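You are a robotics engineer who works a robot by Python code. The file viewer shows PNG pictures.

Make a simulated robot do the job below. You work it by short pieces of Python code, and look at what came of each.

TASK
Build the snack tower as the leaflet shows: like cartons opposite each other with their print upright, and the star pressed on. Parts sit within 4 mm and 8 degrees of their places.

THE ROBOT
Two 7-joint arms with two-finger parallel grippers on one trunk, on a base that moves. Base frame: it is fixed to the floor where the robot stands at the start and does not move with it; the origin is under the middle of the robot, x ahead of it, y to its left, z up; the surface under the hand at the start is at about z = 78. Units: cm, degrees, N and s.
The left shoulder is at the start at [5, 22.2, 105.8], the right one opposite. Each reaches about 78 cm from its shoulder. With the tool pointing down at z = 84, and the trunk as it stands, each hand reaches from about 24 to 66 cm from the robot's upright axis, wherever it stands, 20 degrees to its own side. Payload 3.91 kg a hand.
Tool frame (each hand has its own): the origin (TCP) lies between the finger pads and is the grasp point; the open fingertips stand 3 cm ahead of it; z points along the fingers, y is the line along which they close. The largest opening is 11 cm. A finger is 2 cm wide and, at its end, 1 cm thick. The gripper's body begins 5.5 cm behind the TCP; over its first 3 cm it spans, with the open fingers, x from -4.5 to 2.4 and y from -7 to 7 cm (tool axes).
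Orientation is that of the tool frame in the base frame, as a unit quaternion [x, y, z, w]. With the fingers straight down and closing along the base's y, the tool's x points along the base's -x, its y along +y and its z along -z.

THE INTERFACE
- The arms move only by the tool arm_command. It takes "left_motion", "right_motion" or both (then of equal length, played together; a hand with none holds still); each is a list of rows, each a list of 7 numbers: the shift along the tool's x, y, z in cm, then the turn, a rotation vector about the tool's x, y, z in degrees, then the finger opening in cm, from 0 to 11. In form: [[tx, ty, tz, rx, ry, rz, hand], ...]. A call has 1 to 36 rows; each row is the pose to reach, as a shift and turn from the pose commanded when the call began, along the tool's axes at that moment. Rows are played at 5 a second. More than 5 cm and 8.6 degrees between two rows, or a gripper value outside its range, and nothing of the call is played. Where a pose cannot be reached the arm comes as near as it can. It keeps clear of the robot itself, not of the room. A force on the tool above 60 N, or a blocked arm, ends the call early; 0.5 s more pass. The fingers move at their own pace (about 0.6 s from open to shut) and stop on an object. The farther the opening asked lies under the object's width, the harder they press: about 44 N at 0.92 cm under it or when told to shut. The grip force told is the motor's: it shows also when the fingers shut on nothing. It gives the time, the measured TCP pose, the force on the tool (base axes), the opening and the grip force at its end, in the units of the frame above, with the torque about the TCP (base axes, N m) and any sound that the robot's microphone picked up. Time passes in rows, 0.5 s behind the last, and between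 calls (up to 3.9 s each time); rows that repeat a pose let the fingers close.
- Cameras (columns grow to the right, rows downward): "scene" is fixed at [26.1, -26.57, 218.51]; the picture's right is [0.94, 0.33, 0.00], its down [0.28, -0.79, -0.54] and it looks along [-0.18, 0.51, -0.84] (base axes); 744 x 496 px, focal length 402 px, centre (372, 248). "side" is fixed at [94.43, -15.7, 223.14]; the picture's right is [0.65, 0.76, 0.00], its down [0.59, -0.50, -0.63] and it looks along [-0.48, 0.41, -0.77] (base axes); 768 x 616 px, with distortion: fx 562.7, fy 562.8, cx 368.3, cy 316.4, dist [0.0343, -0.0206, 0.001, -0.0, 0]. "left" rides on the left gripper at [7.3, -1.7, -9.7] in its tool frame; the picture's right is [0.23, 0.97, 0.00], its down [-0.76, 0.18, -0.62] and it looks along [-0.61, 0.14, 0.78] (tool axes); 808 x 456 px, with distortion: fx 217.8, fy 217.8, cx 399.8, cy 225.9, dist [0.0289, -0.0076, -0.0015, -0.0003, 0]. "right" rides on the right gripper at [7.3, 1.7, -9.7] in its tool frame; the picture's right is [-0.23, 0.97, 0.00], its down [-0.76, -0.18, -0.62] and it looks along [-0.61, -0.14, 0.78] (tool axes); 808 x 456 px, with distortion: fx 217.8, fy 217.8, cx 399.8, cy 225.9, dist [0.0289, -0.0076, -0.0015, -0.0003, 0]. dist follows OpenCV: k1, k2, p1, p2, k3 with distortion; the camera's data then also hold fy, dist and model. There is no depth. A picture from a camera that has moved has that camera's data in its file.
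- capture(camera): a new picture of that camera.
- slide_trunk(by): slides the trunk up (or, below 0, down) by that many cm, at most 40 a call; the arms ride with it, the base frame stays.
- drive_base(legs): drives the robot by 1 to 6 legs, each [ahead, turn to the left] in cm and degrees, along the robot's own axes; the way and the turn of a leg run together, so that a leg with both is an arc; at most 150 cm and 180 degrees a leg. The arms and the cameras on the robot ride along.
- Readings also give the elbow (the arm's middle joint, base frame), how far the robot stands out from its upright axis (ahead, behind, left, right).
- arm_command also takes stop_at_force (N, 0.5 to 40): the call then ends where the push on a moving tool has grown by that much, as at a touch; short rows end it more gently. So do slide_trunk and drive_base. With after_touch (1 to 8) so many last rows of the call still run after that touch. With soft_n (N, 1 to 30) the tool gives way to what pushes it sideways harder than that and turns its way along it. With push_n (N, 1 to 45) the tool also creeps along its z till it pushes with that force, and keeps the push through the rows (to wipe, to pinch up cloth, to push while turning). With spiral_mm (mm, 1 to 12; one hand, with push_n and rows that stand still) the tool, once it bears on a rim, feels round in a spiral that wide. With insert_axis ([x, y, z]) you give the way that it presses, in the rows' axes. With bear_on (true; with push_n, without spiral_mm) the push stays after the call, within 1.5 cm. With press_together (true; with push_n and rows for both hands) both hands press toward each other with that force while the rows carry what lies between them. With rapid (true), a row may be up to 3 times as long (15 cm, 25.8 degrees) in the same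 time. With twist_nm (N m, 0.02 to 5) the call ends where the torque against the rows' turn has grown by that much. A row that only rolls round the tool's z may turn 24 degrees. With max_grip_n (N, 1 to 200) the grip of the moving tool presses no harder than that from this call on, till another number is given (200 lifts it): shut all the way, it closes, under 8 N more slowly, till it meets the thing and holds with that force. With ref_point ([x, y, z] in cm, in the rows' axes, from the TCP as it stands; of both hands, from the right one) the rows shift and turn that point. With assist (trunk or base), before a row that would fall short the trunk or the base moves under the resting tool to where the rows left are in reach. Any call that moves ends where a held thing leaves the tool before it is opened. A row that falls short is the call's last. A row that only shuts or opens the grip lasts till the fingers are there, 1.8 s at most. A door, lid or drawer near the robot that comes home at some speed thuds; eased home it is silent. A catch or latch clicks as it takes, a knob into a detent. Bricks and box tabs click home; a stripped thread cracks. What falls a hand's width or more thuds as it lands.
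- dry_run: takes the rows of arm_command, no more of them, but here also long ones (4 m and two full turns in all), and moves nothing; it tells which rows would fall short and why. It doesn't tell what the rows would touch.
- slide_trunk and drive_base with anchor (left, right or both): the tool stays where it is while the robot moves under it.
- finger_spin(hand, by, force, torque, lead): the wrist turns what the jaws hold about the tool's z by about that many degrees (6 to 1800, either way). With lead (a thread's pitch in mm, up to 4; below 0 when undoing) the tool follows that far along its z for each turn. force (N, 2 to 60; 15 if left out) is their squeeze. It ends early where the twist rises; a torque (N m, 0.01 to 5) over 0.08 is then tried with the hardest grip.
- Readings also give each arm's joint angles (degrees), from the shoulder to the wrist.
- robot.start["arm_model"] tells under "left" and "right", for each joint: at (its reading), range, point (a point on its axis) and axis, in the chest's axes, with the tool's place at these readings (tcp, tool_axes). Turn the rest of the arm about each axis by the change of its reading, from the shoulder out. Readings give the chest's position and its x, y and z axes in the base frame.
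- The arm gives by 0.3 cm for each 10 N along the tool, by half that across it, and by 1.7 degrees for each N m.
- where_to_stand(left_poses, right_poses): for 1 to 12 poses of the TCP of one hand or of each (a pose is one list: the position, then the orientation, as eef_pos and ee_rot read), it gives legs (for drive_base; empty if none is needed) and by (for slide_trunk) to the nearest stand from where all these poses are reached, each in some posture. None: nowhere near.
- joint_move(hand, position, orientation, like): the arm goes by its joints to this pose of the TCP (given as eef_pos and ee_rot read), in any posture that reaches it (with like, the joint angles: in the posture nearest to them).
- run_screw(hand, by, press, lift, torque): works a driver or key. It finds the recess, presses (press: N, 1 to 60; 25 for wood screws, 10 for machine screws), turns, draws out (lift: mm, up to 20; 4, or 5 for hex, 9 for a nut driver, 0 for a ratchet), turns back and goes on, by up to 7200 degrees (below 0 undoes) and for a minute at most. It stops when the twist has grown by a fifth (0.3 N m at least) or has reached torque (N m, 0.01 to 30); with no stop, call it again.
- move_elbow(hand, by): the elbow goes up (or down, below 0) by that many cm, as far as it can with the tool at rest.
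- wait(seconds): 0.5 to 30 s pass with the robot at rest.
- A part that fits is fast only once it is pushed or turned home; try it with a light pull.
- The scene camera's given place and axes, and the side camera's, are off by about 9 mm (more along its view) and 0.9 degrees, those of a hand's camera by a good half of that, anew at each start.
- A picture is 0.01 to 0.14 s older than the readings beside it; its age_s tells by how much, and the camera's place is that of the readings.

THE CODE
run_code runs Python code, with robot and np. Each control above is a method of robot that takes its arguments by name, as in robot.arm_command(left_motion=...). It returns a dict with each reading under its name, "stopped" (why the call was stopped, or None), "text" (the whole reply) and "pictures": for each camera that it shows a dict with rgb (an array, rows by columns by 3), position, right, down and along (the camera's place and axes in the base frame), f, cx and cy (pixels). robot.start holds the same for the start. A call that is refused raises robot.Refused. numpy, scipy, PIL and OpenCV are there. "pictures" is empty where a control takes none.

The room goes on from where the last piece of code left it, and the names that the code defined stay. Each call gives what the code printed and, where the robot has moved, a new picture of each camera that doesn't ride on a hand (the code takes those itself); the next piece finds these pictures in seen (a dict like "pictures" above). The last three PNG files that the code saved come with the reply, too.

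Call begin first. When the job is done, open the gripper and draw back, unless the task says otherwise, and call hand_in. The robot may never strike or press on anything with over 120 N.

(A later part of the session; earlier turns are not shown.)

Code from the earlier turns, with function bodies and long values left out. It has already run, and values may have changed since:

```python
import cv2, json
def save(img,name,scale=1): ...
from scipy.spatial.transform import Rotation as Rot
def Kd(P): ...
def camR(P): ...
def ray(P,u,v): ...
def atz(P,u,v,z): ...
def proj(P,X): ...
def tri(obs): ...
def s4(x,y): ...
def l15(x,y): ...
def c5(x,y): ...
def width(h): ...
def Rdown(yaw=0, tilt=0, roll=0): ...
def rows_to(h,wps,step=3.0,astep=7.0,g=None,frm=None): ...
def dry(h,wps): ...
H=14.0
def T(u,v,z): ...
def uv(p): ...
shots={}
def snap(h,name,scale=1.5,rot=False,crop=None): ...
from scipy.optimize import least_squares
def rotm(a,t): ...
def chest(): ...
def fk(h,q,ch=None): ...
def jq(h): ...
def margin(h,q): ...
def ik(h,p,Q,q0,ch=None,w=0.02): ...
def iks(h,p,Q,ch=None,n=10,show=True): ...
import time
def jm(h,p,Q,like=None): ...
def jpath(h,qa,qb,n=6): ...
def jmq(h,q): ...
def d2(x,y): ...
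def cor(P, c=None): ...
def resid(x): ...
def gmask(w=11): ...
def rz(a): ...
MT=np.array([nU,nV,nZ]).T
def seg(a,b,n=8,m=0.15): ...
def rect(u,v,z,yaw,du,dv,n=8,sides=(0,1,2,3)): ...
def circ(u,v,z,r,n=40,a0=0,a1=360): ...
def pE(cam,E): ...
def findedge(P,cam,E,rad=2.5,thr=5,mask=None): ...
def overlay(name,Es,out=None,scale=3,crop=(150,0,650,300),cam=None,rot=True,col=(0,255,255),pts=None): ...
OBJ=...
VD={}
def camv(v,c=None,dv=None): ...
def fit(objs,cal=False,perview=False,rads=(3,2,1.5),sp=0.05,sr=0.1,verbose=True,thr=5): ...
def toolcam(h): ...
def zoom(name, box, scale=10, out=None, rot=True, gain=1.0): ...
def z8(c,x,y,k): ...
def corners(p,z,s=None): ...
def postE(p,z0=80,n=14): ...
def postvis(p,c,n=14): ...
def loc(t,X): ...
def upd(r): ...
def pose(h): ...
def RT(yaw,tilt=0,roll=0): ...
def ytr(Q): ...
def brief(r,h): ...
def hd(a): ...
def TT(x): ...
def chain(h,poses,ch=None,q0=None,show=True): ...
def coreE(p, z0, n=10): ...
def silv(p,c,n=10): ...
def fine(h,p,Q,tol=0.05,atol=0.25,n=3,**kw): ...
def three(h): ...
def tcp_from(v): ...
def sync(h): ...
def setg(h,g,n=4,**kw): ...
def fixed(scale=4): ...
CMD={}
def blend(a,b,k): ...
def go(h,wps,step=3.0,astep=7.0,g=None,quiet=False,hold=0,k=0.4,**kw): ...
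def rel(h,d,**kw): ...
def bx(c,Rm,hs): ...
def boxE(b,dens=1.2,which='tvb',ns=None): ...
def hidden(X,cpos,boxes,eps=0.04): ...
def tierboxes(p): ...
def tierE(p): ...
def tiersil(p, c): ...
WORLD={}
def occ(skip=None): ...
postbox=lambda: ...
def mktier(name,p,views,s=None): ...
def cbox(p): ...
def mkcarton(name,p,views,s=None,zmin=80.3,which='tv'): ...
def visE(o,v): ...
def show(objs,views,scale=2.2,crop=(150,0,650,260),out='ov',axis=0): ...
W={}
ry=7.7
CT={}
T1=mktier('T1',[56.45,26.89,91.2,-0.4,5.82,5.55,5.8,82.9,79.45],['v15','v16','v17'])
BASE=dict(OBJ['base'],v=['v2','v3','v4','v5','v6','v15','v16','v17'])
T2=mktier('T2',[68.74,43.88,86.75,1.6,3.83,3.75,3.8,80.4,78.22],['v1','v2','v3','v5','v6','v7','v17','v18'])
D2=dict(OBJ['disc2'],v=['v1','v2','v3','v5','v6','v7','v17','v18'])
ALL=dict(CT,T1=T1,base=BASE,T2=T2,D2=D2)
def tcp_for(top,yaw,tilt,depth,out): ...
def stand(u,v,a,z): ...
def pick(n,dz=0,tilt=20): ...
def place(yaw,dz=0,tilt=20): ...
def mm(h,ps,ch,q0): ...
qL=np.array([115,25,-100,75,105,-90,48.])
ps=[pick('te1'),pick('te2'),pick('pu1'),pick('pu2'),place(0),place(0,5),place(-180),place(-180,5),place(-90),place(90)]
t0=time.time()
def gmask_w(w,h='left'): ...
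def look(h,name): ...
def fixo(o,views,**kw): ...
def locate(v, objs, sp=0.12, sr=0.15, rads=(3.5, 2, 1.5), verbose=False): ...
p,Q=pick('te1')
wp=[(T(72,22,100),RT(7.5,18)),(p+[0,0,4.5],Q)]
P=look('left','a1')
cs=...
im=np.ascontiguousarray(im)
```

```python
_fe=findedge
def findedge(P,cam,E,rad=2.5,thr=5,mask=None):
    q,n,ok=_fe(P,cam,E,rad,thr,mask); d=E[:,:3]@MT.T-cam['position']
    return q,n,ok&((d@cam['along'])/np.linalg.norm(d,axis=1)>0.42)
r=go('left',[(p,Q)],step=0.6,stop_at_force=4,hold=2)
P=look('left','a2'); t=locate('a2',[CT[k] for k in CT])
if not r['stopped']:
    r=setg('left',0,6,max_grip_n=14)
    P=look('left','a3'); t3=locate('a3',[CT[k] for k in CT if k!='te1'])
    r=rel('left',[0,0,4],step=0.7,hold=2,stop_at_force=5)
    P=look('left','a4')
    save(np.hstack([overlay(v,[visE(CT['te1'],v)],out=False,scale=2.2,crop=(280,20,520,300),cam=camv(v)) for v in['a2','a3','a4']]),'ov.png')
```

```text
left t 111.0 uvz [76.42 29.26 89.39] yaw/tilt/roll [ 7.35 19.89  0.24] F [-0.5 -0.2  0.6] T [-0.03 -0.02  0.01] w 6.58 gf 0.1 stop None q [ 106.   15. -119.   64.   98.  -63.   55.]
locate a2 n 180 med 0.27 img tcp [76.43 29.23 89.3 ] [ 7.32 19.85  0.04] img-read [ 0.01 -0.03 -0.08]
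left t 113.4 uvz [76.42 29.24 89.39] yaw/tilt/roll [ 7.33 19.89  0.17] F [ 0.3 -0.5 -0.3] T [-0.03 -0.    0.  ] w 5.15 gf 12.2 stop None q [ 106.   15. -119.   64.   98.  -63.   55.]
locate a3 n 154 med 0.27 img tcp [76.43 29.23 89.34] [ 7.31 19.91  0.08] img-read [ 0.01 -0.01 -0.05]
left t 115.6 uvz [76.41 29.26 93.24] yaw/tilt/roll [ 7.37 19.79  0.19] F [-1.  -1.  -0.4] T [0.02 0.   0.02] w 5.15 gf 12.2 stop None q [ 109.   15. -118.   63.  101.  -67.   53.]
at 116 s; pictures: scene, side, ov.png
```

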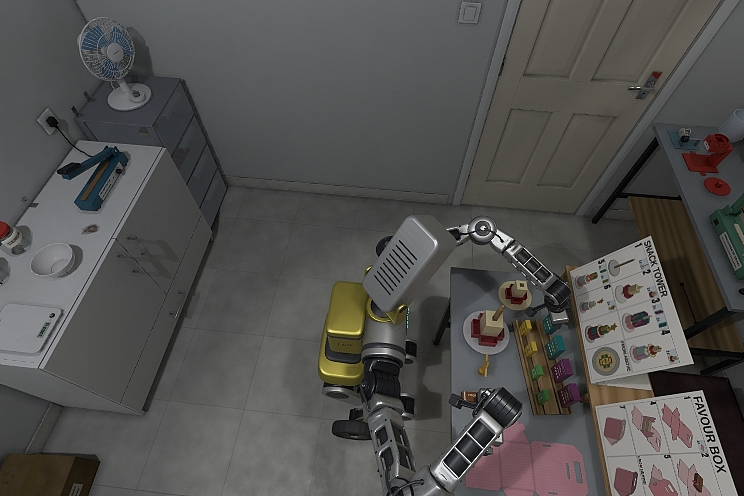

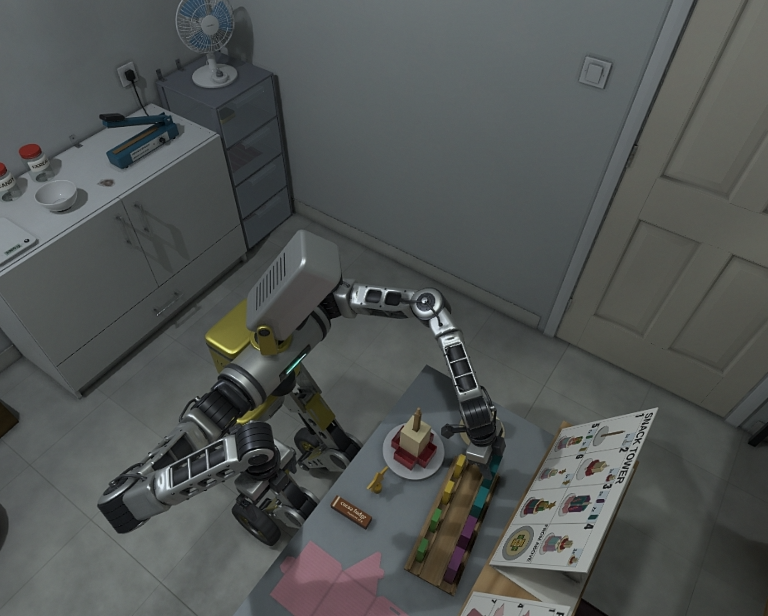

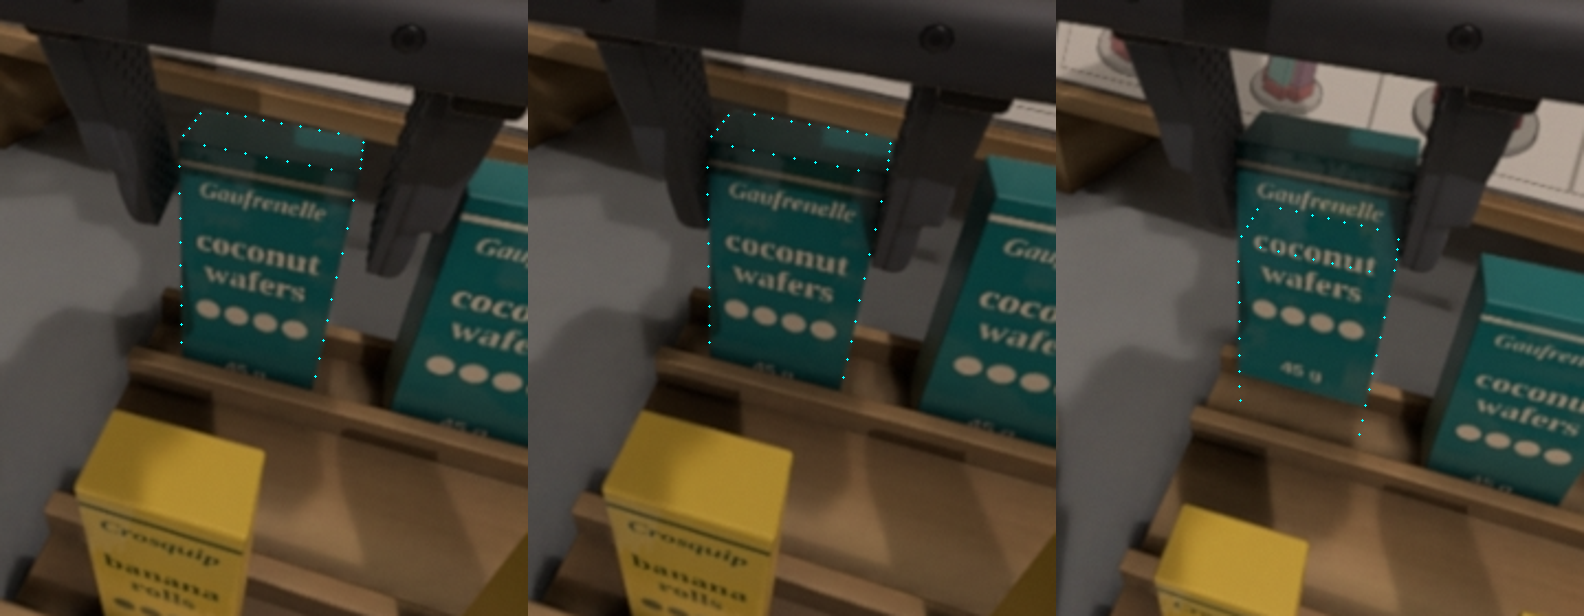

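```python
Q0=Rot.from_quat([0,1,0,0])
def hbox(hp): # tool frame; hp: x,y,z of top centre, tilt, roll, yaw, thick,width,height
    Rm=((Rot.from_euler('y',-hp[3],degrees=True)*Q0).inv()*Rot.from_euler('xz',hp[4:6],degrees=True)).as_matrix()
    return bx(np.array(hp[:3])-Rm[:,2]*hp[8]/2,Rm,np.array(hp[6:9])/2)
def hp_from(n,t,dims):
    p=CT[n]['p']; x=t[1].inv().apply(TT(p[:3])-t[0]); return np.array([x[0],0,x[2],ytr(t[1])[1],0,0,*dims])
def toE(E): return np.hstack([E[:,:3]@MT,E[:,3:]@MT])
def fithand(v,hp,s=(.06,.06,.06,.5,.4,.3,.02,.02,.02),rads=(3,2,1.5),zcut=None):
    P=shots[v]; tc=toolcam(P['h']); x=np.array(hp,float); hp=x.copy(); s=np.array(s)
    f_=lambda x:boxE(hbox(x),which='tvb',ns=(10,4,14))
    for rad in rads:
        E=f_(x); q,nn,ok=findedge(P,tc,toE(E),rad,thr=3,mask=P['mask']); ok&=~hidden(E[:,:3],tc['position'],[hbox(x)],eps=0.02)
        if zcut is not None: b=hbox(x); ok&=((E[:,:3]-b[0])@b[1])[:,2]+b[2][2]>zcut
        def f(x):
            o=((pE(tc,toE(f_(x))[ok])-q[ok])*nn[ok]).sum(1)
            return np.r_[np.sign(o)*0.4*np.sqrt(np.log1p((o/0.4)**2)),(x-hp)/s*0.5]
        r=least_squares(f,x,max_nfev=20); x=r.x
    print('hand',v,x,'n',ok.sum(),'med',np.median(np.abs(r.fun[:-9])).round(2)); P['hE']=toE(f_(x))[ok]; return x
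hp=hp_from('te1',t3,[2.2,5.17,10.9]); print(hp)
hp=fithand('a4',hp,s=(.06,.06,.06,.2,.4,.3,.02,.02,.5))
overlay('a4',[shots['a4']['hE']],cam=toolcam('left'),scale=5,crop=(300,70,500,270));
```

```text
[-1.12  0.    0.24 19.91  0.    0.    2.2   5.17 10.9 ]
hand a4 [-1.17  0.01  0.27 19.98  0.12 -0.01  2.19  5.16 10.76] n 52 med 0.12
at 116 s; pictures: a4_o.png
```

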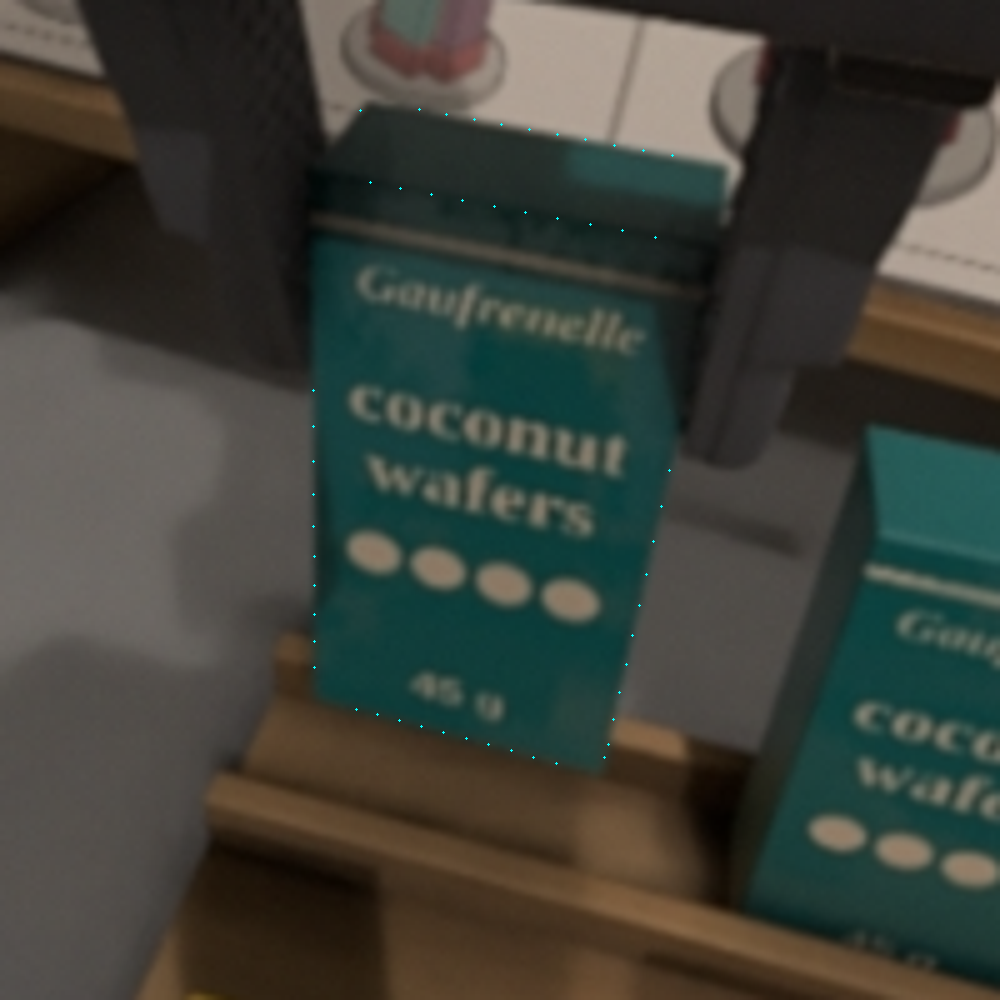

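```python
RH=Rot.from_euler('z',H,degrees=True)
def tool_for(hp,B,yaw,lean=0):
    # B: bottom centre in table axes; lean>0: top leans toward the hand (outward)
    b=hbox(hp); Rc=RH*Rot.from_euler('z',yaw,degrees=True)*Rot.from_euler('y',-lean,degrees=True)
    Q=Rc*Rot.from_matrix(b[1]).inv(); bt=b[0]-b[1][:,2]*b[2][2]
    return TT(B)-Q.apply(bt),Q
def held(hp,t):
    b=hbox(hp); B=uv(t[0]+t[1].apply(b[0]-b[1][:,2]*b[2][2])); e=(RH.inv()*t[1]*Rot.from_matrix(b[1])).as_euler('ZYX',degrees=True)
    return B,np.array([e[0],-e[1],e[2]])
def pocket(Tn,yaw,r,z): p=Tn['p']; return np.array([p[0],p[1],z])-hd(yaw+p[3])*r
y1=T1['p'][3]
wp=[tool_for(hp,[77.5,29.4,89],7.5),tool_for(hp,[70,37,89],0),tool_for(hp,[50,37,89],0),tool_for(hp,[49,27,88],0),tool_for(hp,pocket(T1,0,5,84.5),y1)]
chain('left',wp); dry('left',wp)
print(); chain('left',wp,ch=(chest()[0]+[0,0,7],chest()[1]))
```

```text
[76.3 29.2 99.6] [ 8. 20. -0.] q [ 113.   15. -112.   60.  102.  -75.   50.] marg 35 elb [ 47.  46. 117.]
   [68.8 37.  99.6] [ 0. 20. -0.] q [ 119.   38. -112.   90.   98.  -74.   49.] marg 35 elb [ 41.  57. 118.]
   [48.8 37.  99.6] [ 0. 20. -0.] q [ 135.   58. -112.  137.   99.  -80.   75.] marg 7 elb [ 32.  64. 118.]
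   [47.8 27.  98.6] [ 0. 20. -0.] q [ 132.   35. -107.  133.  100.  -75.   94.] marg 11 elb [ 39.  55. 123.]
   [50.3 27.  95.1] [-1. 20. -0.] q [ 126.   34. -112.  131.   92.  -71.   93.] marg 13 elb [ 41.  55. 121.]
every row is in reach

   [76.3 29.2 99.6] [ 8. 20. -0.] q [ 106.   17. -112.   64.   95.  -69.   54.] marg 35 elb [ 48.  46. 121.]
   [68.8 37.  99.6] [ 0. 20. -0.] q [ 111.   40. -112.   93.   89.  -68.   53.] marg 35 elb [ 42.  57. 122.]
   [48.8 37.  99.6] [ 0. 20. -0.] q [ 119.   60. -112.  141.   83.  -78.   81.] marg 3 elb [ 34.  64. 121.]
   [47.8 27.  98.6] [ 0. 20. -0.] q [ 115.   34. -107.  137.   82.  -77.  102.] marg 7 elb [ 43.  55. 124.]
   [50.3 27.  95.1] [-1. 20. -0.] q [ 110.   34. -111.  132.   75.  -74.  100.] marg 12 elb [ 44.  55. 122.]
at 116 s; pictures: scene, side
```

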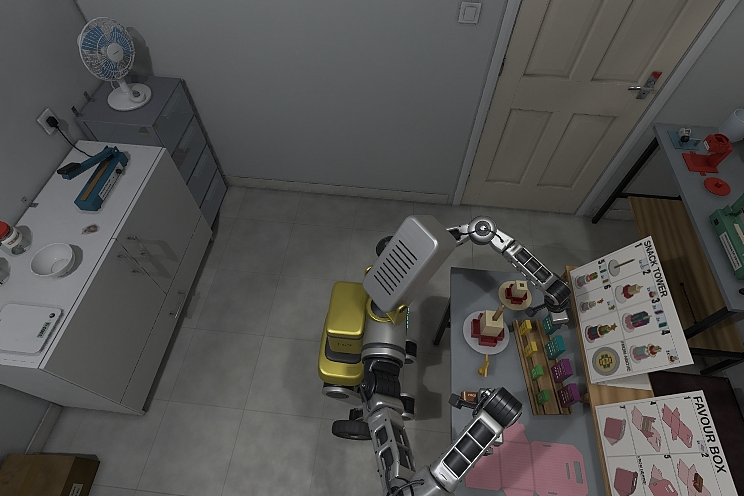

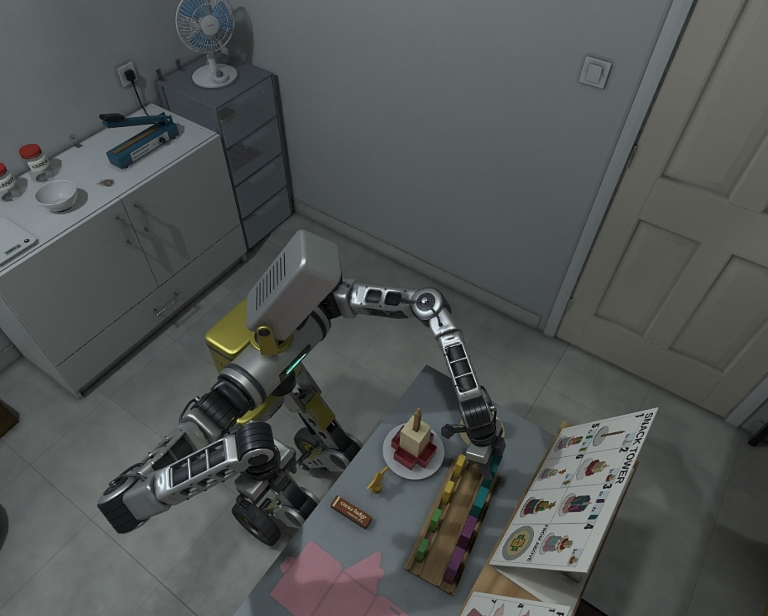

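```python
def surf(lo,hi,st=0.5):
    ax=[np.linspace(a,b,max(2,int(np.ceil((b-a)/st))+1)) for a,b in zip(lo,hi)]; G=np.stack(np.meshgrid(*ax,indexing='ij'),-1).reshape(-1,3)
    return G[(np.isclose(G,lo)|np.isclose(G,hi)).any(1)]
def handpts(h,w,hp=None):
    s=-1 if h=='left' else 1
    o={'fing':np.vstack([surf([-1,w/2,0.6],[1,w/2+1.1,3]),surf([-1,-w/2-1.1,0.6],[1,-w/2,3]),surf([-1.2,w/2,-5.5],[1.2,w/2+1.9,0.6]),surf([-1.2,-w/2-1.9,-5.5],[1.2,-w/2,0.6])]),
       'body':np.vstack([surf([-4.5,-7,-8.5],[2.4,7,-5.5],.7),surf([-4.8,-7,-12],[3.5,7,-8.5],.7),surf([-4.8,-4.8,-23],[4.8,4.8,-12],.8)]),
       'cam':np.vstack([surf([5.8,s*1.8-2.4,-14],[11,s*1.8+2.4,-8.5],.7),surf([2.4,-2,-15],[6,2,-9.5],.7)])}
    if hp is not None:
        b=hbox(hp) if not isinstance(hp,list) else None
        o['held']=np.vstack([surf(-b[2],b[2])@b[1].T+b[0] for b in ([b] if b is not None else hp)])
    return o
def clear(h,wps,w=None,hp=None,skip=(),frm=None,step=1.0):
    w=width(h) if w is None else w; pts=handpts(h,w,hp); p0,R0=frm or CMD.get(h) or pose(h)
    rows=rows_to(h,wps,step,4,frm=(p0,R0)); best={}
    Bs=[(k,b) for k,f in WORLD.items() if k not in skip for b in f()]
    for i,rw in enumerate(rows):
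        p=p0+R0.apply(rw[:3]); Q=R0*Rot.from_rotvec(rw[3:6],degrees=True)
        for n,X in pts.items():
            Y=(Q.apply(X)+p)@MT
            for k,(c,Rm,hs) in Bs:
                d=np.linalg.norm(np.maximum(np.abs((Y-c)@Rm)-hs,0),axis=1).min()
                if d<best.get((n,k),(2.0,))[0]: best[n,k]=(round(float(d),2),f'{i+1}/{len(rows)}')
    print('near (<2cm):',best); return best
WORLD['table']=lambda:[bx([70,-20,76],np.eye(3),[25.3,73.6,2])]
WORLD['base']=lambda:[bx([56.47,26.9,78.7],rz(a),[7.8,3.25,.73]) for a in(0,45,90,135)]
WORLD['rack']=lambda:[bx([75.1,17,79],rz(7.5),[6.6,16.8,1.2])]
WORLD['star']=lambda:[bx([54.8,11.8,83],rz(0),[1.6,4.5,5])]
WORLD['shelf']=lambda:[bx([98,-10,80.5],rz(0),[11,65,2.5]),bx([95.5,31,96.3],Rot.from_euler('y',30,degrees=True).as_matrix(),[.5,22,16])]
del WORLD['te1']
clear('left',wp,hp=hp)
```

```text
near (<2cm): {('held', 'T1'): (1.0, '54/54'), ('fing', 'T1'): (1.86, '54/54')}
at 116 s; pictures: none, as the robot has not moved
```

```python
r=go('left',wp[:3],step=2.5)
r=go('left',wp[3:],step=1.5,hold=2)
def heldocc(v,hp):
    t=tcp_from(v); b=hbox(hp); return bx(uv(t[0]+t[1].apply(b[0])),MT.T@t[1].as_matrix()@b[1],b[2]+0.15)
def check(h,v,hp,objs,showit=True,refit=True):
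    P=look(h,v); WORLD['held']=lambda b=heldocc(v,hp):[b]
    t=locate(v,objs)
    hp2=fithand(v,hp,s=(.03,.03,.03,.4,.3,.2,.01,.01,.01)) if refit else hp
    B,e=held(hp2,t); print('  held bottom',B,'yaw/lean/roll',e)
    if showit:
        im=overlay(v,[visE(o,v) for o in objs],cam=camv(v),out=False,scale=4,crop=(250,0,550,260))
        if refit:
            im=np.ascontiguousarray(im[::-1,::-1])
            for q in pE(toolcam(h),P['hE']): cv2.circle(im,(int(round((q[0]-250+.5)*4-.5)),int(round((q[1]+.5)*4-.5))),1,(255,255,0),-1)
            im=im[::-1,::-1]
        save(255*(im/255)**0.75,'ov.png')
    del WORLD['held']
    return t,hp2,B,e
t,hp2,B,e=check('left','a5',hp,[T1,BASE]); print(pocket(T1,0,5,84.5))
```

```text
left t 119.3 uvz [48.92 37.02 99.67] yaw/tilt/roll [ 0.06 20.33  0.01] F [-0.3 -0.2 -0.8] T [0.   0.02 0.01] w 5.15 gf 12.6 stop None q [ 140.   57. -117.  136.  100.  -78.   74.]
left t 121.7 uvz [50.18 26.95 95.05] yaw/tilt/roll [-0.75 20.08 -0.16] F [-0.2  0.6 -0.5] T [ 0.    0.02 -0.02] w 5.15 gf 12.7 stop None q [ 131.   32. -116.  131.   94.  -67.   94.]
locate a5 n 66 med 0.12 img tcp [50.22 26.94 95.03] [-0.68 20.18 -0.16] img-read [ 0.04 -0.01 -0.02]
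hand a5 [-1.17  0.    0.27 20.15  0.18  0.01  2.18  5.16 10.76] n 50 med 0.17
  held bottom [51.42 26.93 84.42] yaw/lean/roll [-0.73  0.03  0.03]
[51.45 27.01 84.5 ]
at 122 s; pictures: scene, side, ov.png
```

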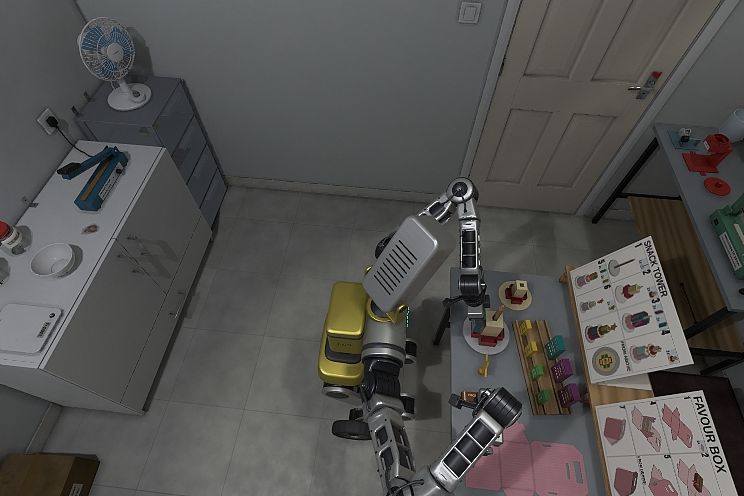

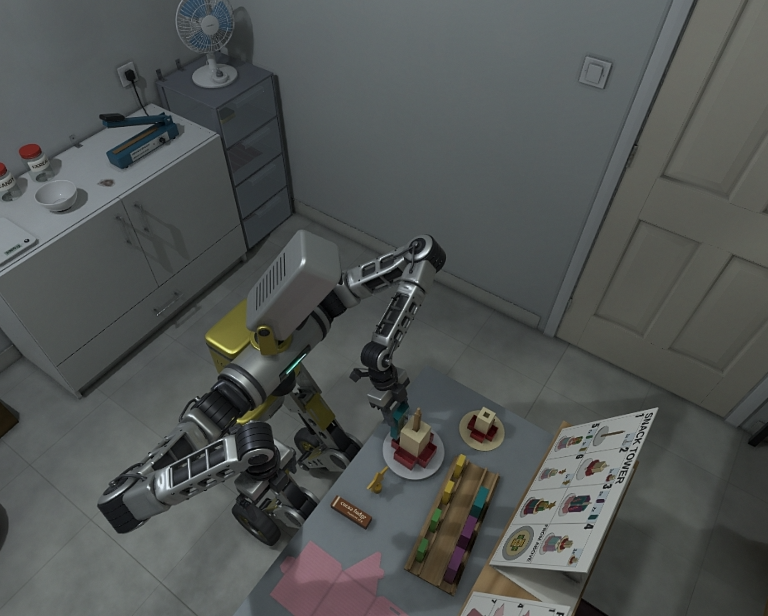

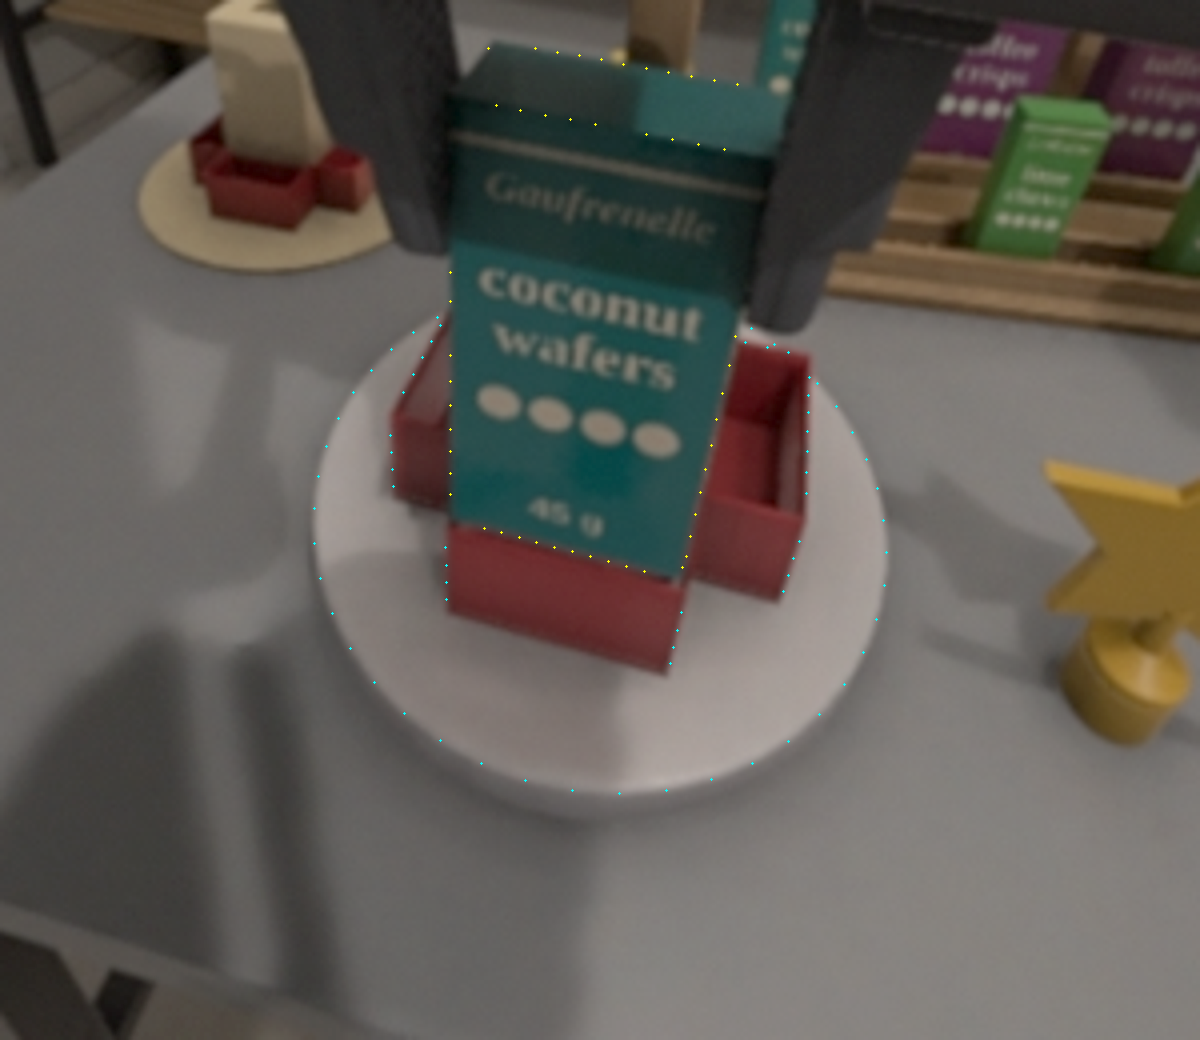

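```python
def servo(h,t,D,k=1.0,**kw):
    # t: true pose now, D: wanted true pose; both (p,Q). Shift the command by the difference.
    c=CMD[h]; tg=(c[0]+(D[0]-t[0]),D[1]*t[1].inv()*c[1])
    r=go(h,[tg],k=0.0,**kw); return r
hp=hp2
D=tool_for(hp,pocket(T1,0,4.12,83.6),y1,0.5)
r=servo('left',t,D,step=0.25,hold=3,stop_at_force=3)
t,hp2,B,e=check('left','a6',hp,[T1,BASE]); print(pocket(T1,0,4.12,83.6))
```

```text
left t 123.5 uvz [51.07 26.98 94.35] yaw/tilt/roll [-0.68 20.55 -0.31] F [-0.  -0.6 -0.6] T [ 0.02 -0.   -0.04] w 5.15 gf 12.1 stop None q [ 129.   32. -117.  130.   92.  -66.   94.]
locate a6 n 73 med 0.12 img tcp [51.12 27.03 94.28] [-0.68 20.57 -0.26] img-read [ 0.06  0.04 -0.07]
hand a6 [-1.17  0.    0.27 20.31  0.12 -0.01  2.18  5.16 10.76] n 48 med 0.13
  held bottom [52.36 26.99 83.68] yaw/lean/roll [-0.78  0.26 -0.12]
[52.33 27.   83.6 ]
at 124 s; pictures: scene, side, ov.png
```

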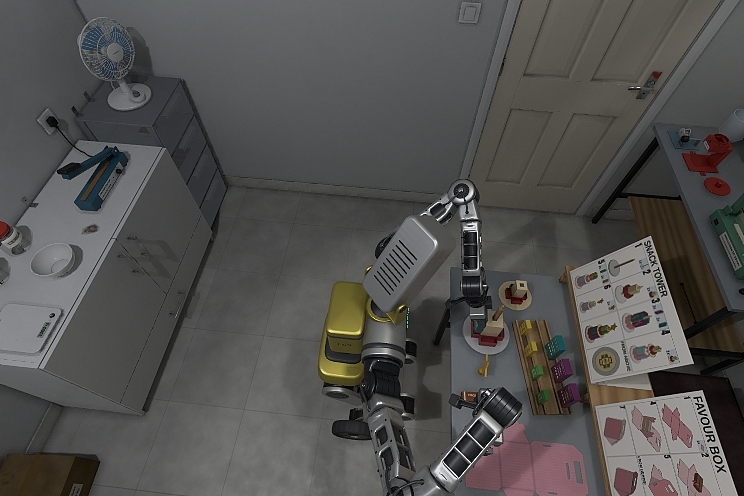

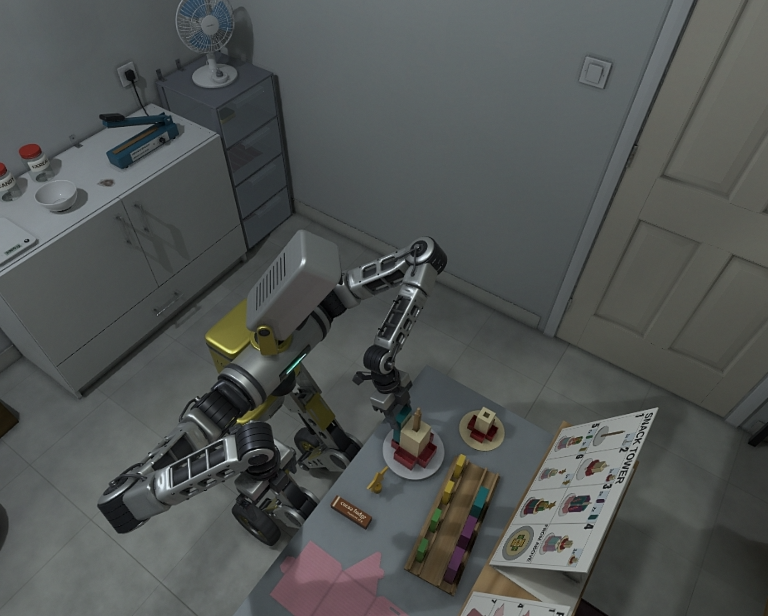

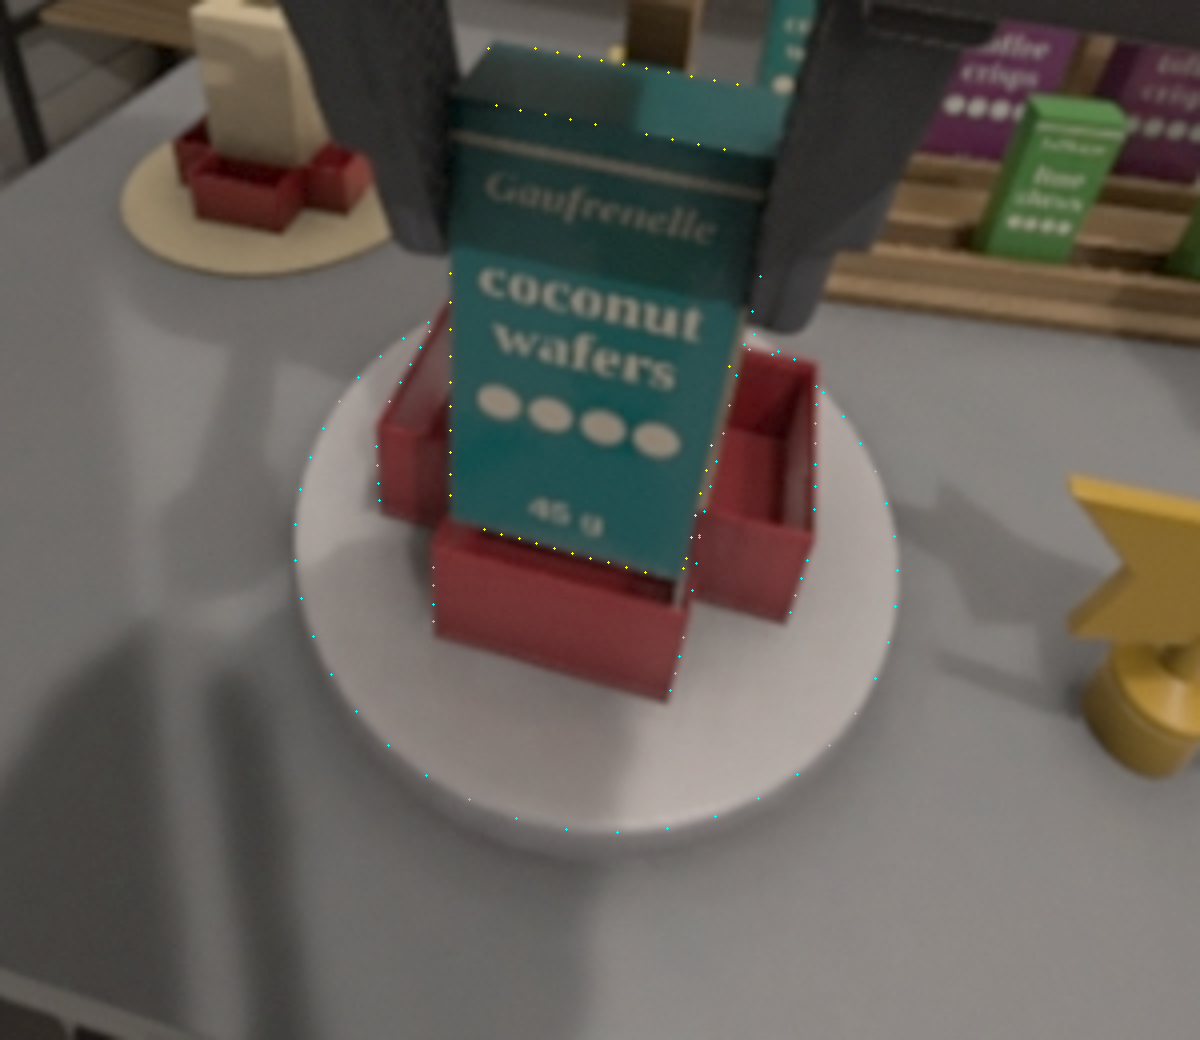

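```python
r=rel('left',[0,0,-1.6],step=0.12,stop_at_force=3,k=0,hold=1)
if not r['stopped']:
    r=rel('left',[0,0,-2.7],step=0.15,stop_at_force=4,k=0,hold=2)
t,hp2,B,e=check('left','a7',hp,[T1,BASE],refit=False)
```

```text
left t 126.7 uvz [51.07 27.07 92.62] yaw/tilt/roll [-0.71 20.56 -0.21] F [ 0.2  0.1 -0.3] T [0.01 0.01 0.  ] w 5.15 gf 12.8 stop None q [ 127.   31. -119.  131.   88.  -65.   96.]
left t 131.0 uvz [51.03 26.96 90.41] yaw/tilt/roll [-0.7  20.61 -0.22] F [-0.8  0.3  1.1] T [0.06 0.04 0.01] w 5.15 gf 11.9 stop stopped in row 19 (left hand): the force on the tool changed by as much as was asked; the commanded pose now lies on the row's line, as far along as the tool got q [ 125.   29. -121.  131.   84.  -63.   99.]
    ["stopped in row 19 (left hand): the force on the tool changed by as much as was asked; the commanded pose now lies on the row's line, as far along as the tool got"]
locate a7 n 68 med 0.12 img tcp [51.08 27.   90.39] [-0.72 20.6  -0.17] img-read [ 0.05  0.04 -0.02]
  held bottom [52.36 26.99 79.79] yaw/lean/roll [-0.77  0.45  0.01]
at 131 s; pictures: scene, side, ov.png
```

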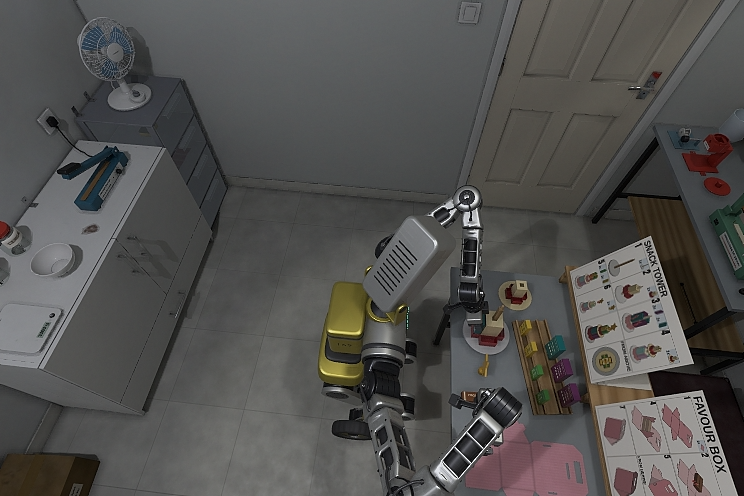

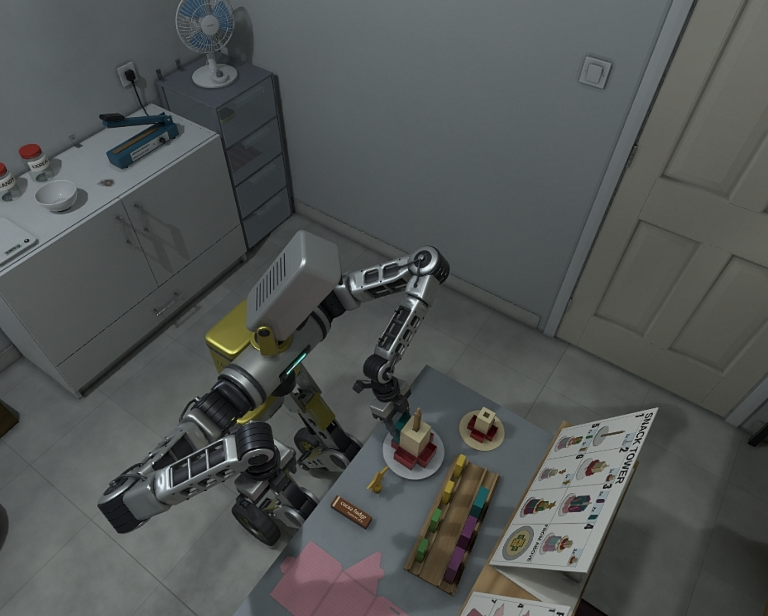

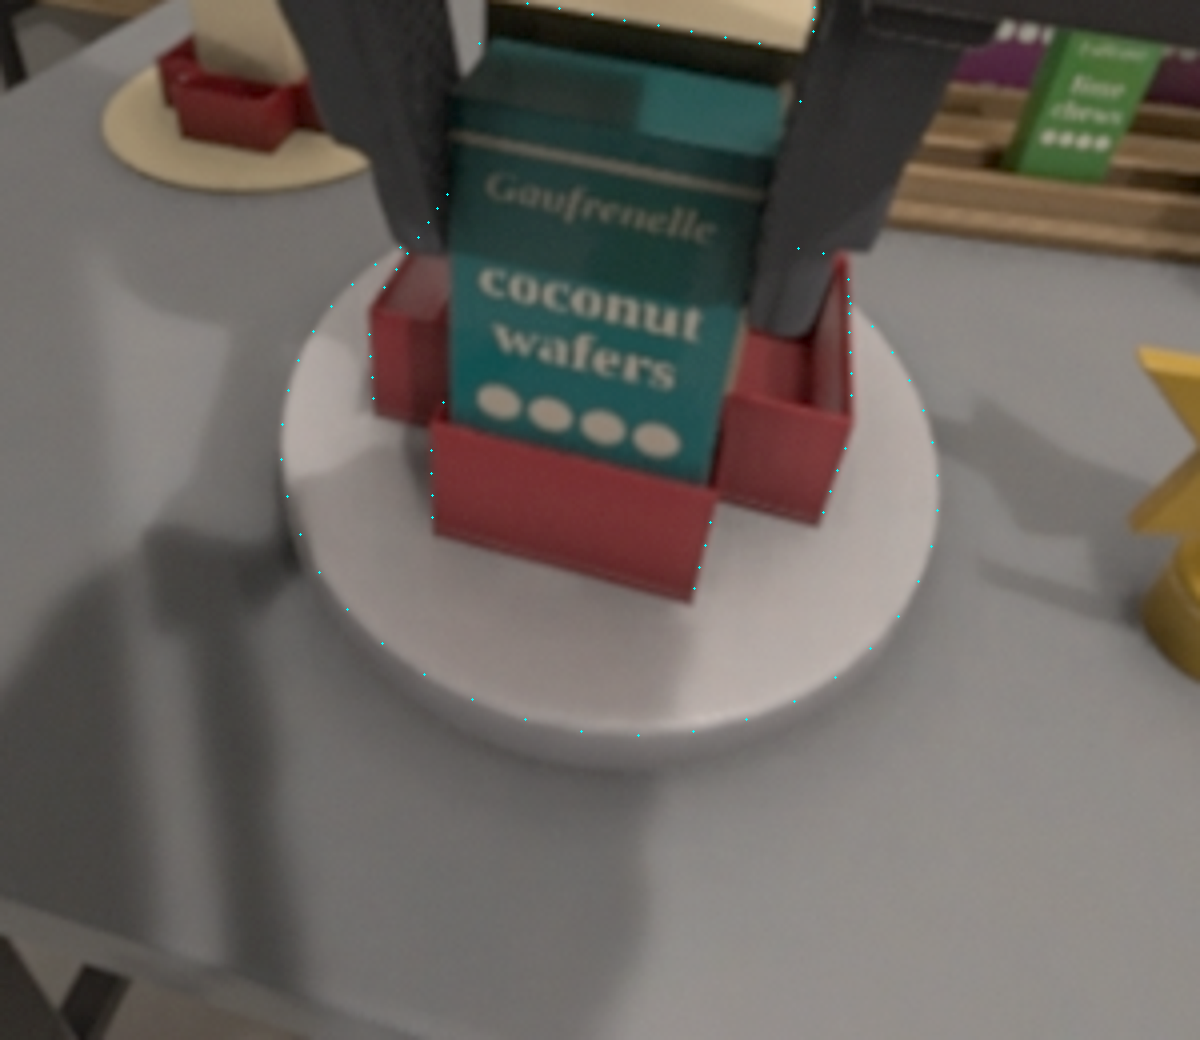

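```python
def release(h,w,back=6):
    r=setg(h,w,4); p,Q=CMD[h]
    return go(h,[(p-back*Q.apply([0,0,1]),Q)],step=1.0,stop_at_force=4)
def placed(n,Tn,yaw,r,ztop,dims):
    c=pocket(Tn,yaw,r,ztop); CT[n]=mkcarton(n,[*c,yaw+Tn['p'][3],0,0,*dims],[],zmin=Tn['p'][7]+0.2)
r=release('left',6.4)
placed('te1',T1,0,4.13,90.55,[2.2,5.17,10.8])
P=look('left','a8'); t=locate('a8',[T1,BASE]); 
def fit1(n,views,s=(.3,.3,.3,2,2,2,.01,.01,.001)):
    CT[n]['v']=views; CT[n]['s']=list(s); fit({n:CT[n]},rads=(3,1.5))
fit1('te1',['a8'])
overlay('a8',[visE(o,'a8') for o in[T1,CT['te1']]],cam=camv('a8'),scale=4,crop=(250,0,550,260))
p,Q=pick('te2')
wp=[(T(49,28,106.5),RT(0,18)),(T(66,24,106.5),RT(7.5,20)),(p+[0,0,4.5],Q)]
clear('left',wp);dry('left',wp)
```

```text
left t 132.1 uvz [51.03 26.96 90.41] yaw/tilt/roll [-0.71 20.53 -0.21] F [ 0.1  0.2 -0.6] T [-0.02 -0.04 -0.01] w 6.35 gf 0.0 stop None q [ 125.   29. -121.  131.   84.  -63.   99.]
left t 134.9 uvz [48.98 27.13 96.01] yaw/tilt/roll [-0.7  20.6  -0.18] F [ 0.  -0.8 -0.4] T [0.02 0.   0.  ] w 6.35 gf 0.1 stop None q [ 132.   33. -114.  133.   95.  -69.   95.]
locate a8 n 110 med 0.13 img tcp [49.03 27.11 95.94] [-0.69 20.61 -0.26] img-read [ 0.05 -0.01 -0.06]
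te1 [52.26 27.   90.64 -1.02  0.28 -0.26  2.2   5.17 10.8 ] +- [0.06 0.02 0.05 0.77 0.55 0.3  0.01 0.01 0.  ] {'a8': (33, 0.11)}
near (<2cm): {('fing', 'te2'): (1.31, '47/47'), ('fing', 'pu1'): (1.57, '47/47')}
every row is in reach
at 135 s; pictures: scene, side, a8_o.png
```

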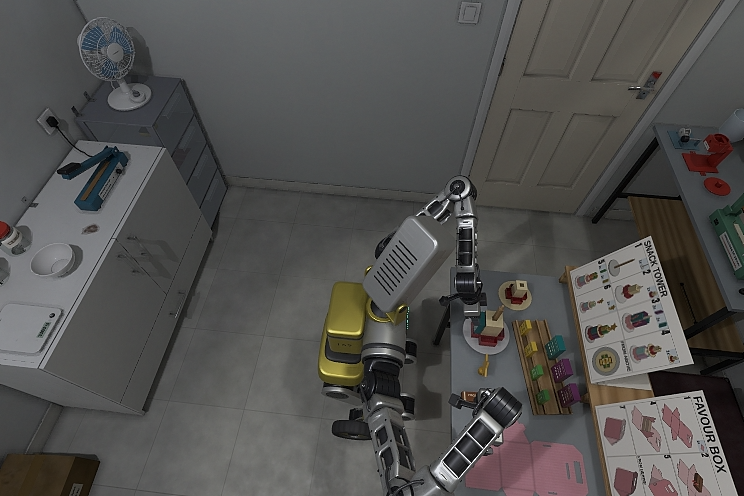

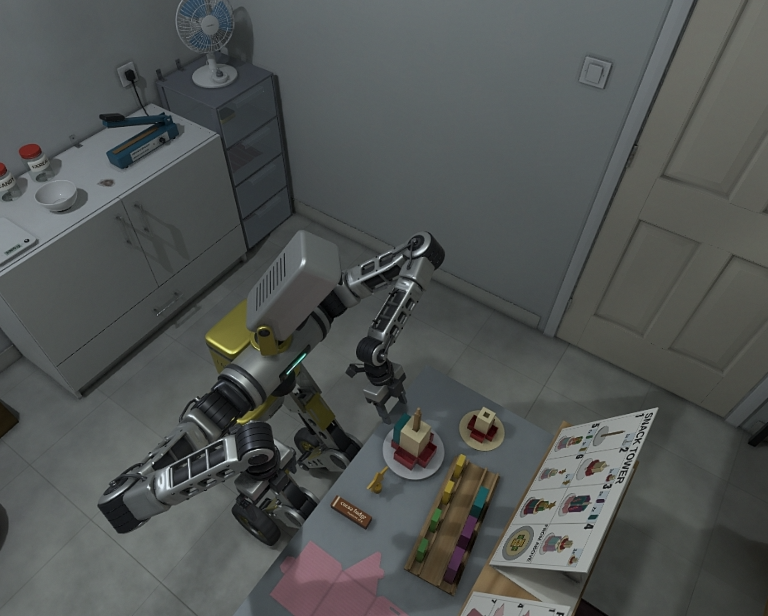

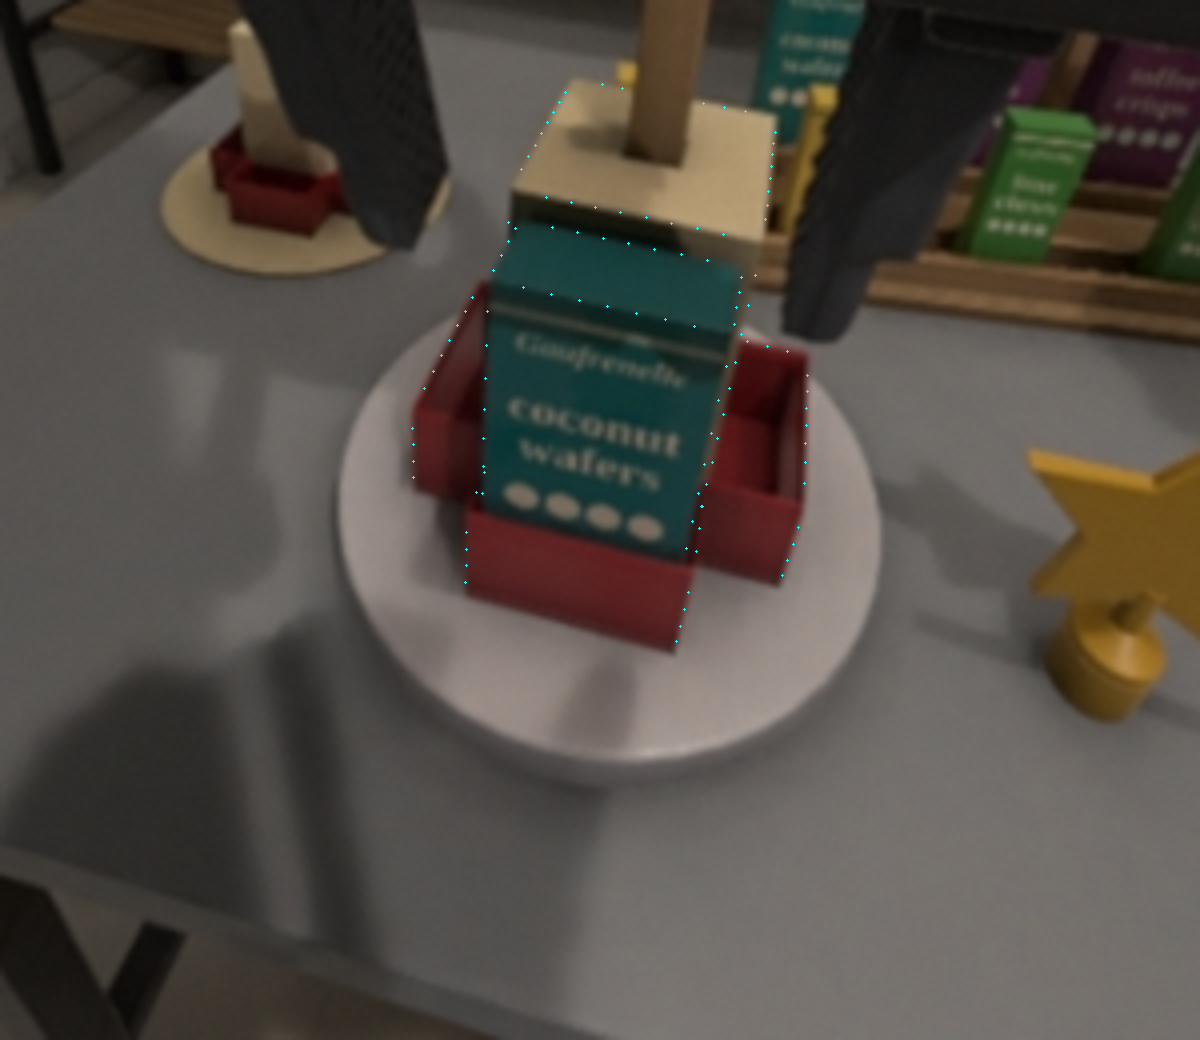

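```python
cnt=[10]
def nm(): cnt[0]+=1; return 'a%d'%cnt[0]
RACK=['te2','pu1','pu2','y1','y2','g1','g2']
def grab(h,n,D,dims,force=14,lift=4,refs=None):
    v=nm();look(h,v); t=locate(v,[CT[k] for k in RACK]+(refs or []))
    print('  aim error',uv(t[0]-D[0]))
    assert np.linalg.norm((t[0]-D[0])[:2])<0.45
    r=servo(h,t,D,step=0.6,stop_at_force=4,hold=2)
    assert not r['stopped']
    v=nm();look(h,v); t=locate(v,[CT[k] for k in RACK]+(refs or [])); print('  at grasp, error',uv(t[0]-D[0]))
    hp=hp_from(n,t,dims)
    r=setg(h,0,6,max_grip_n=force)
    r=rel(h,[0,0,lift],step=0.7,hold=2,stop_at_force=5)
    RACK.remove(n); del WORLD[n]
    v2=nm();look(h,v2); print('  prior',hp); hp=fithand(v2,hp,s=(.06,.06,.06,.4,.4,.3,.02,.02,.02))
    overlay(v2,[shots[v2]['hE']],cam=toolcam(h),scale=4,crop=(270,40,530,280),out='ov')
    return hp
r=go('left',wp,g=6.6,hold=2)
hp=grab('left','te2',(p,Q),[2.19,5.16,10.8])
wp=[tool_for(hp,[78.6,21.5,91],7.5),tool_for(hp,[76,24,91],-60),tool_for(hp,[72,26,91],-120),tool_for(hp,[66,27,90],-180),tool_for(hp,pocket(T1,180,5,84.5),y1+180)]
chain('left',wp);clear('left',wp,hp=hp)
```

```text
left t 138.6 uvz [77.48 21.43 93.67] yaw/tilt/roll [ 7.32 19.7   0.07] F [-0.1 -0.1 -0.7] T [ 0.02 -0.   -0.03] w 6.57 gf 0.0 stop None q [ 105.    0. -114.   47.  102.  -71.   52.]
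locate a11 n 222 med 0.2 img tcp [77.48 21.33 93.61] [ 7.25 19.71 -0.06] img-read [ 0.   -0.1  -0.06]
  aim error [-0.1  -0.02  4.33]
left t 140.9 uvz [77.72 21.33 89.38] yaw/tilt/roll [ 7.58 20.11  0.05] F [ 0.9  0.1 -0.7] T [-0.02  0.05  0.  ] w 6.57 gf 0.0 stop None q [ 102.    0. -118.   48.  101.  -66.   54.]
locate a12 n 210 med 0.22 img tcp [77.67 21.33 89.37] [ 7.59 20.23 -0.1 ] img-read [-0.05  0.   -0.01]
  at grasp, error [ 0.09 -0.02  0.09]
left t 143.3 uvz [77.72 21.34 89.39] yaw/tilt/roll [ 7.58 20.11  0.05] F [-0.1  0.1 -0.2] T [-0.02 -0.    0.  ] w 5.18 gf 11.9 stop None q [ 102.    0. -118.   48.  101.  -66.   54.]
left t 145.5 uvz [77.71 21.35 93.42] yaw/tilt/roll [ 7.55 20.07  0.12] F [ 0.1  0.3 -0.5] T [-0.   -0.05  0.01] w 5.18 gf 11.8 stop None q [ 105.    0. -115.   47.  102.  -70.   52.]
  prior [-0.96  0.    0.25 20.23  0.    0.    2.19  5.16 10.8 ]
hand a13 [-0.95  0.    0.27 19.84 -0.01 -0.04  2.2   5.16 10.8 ] n 50 med 0.13
   [ 77.6  21.4 101.7] [ 8. 20.  0.] q [ 109.   -1. -104.   39.   99.  -82.   47.] marg 22 elb [ 48.  37. 116.]
   [ 75.5  24.9 101.7] [-60.  20.   0.] q [106.  14. -96.  49. 112. -81. -25.] marg 34 elb [ 48.  45. 115.]
   [ 72.5  26.9 101.7] [-120.   20.    0.] q [ 107.    4. -107.   25.  131. -101.  -97.] marg 14 elb [ 48.  40. 115.]
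   [ 67.   27.  100.7] [-180.   20.    0.] q [ 110.    4. -114.   39.  131. -109. -147.] marg 6 elb [ 48.  40. 116.]
   [62.4 26.8 95.2] [179.  20.   0.] q [ 112.   14. -116.   66.  131.  -95. -137.] marg 20 elb [ 47.  45. 117.]
near (<2cm): {('held', 'T1'): (0.99, '65/65'), ('fing', 'T1'): (1.82, '65/65')}
at 146 s; pictures: scene, side, ov.png
```

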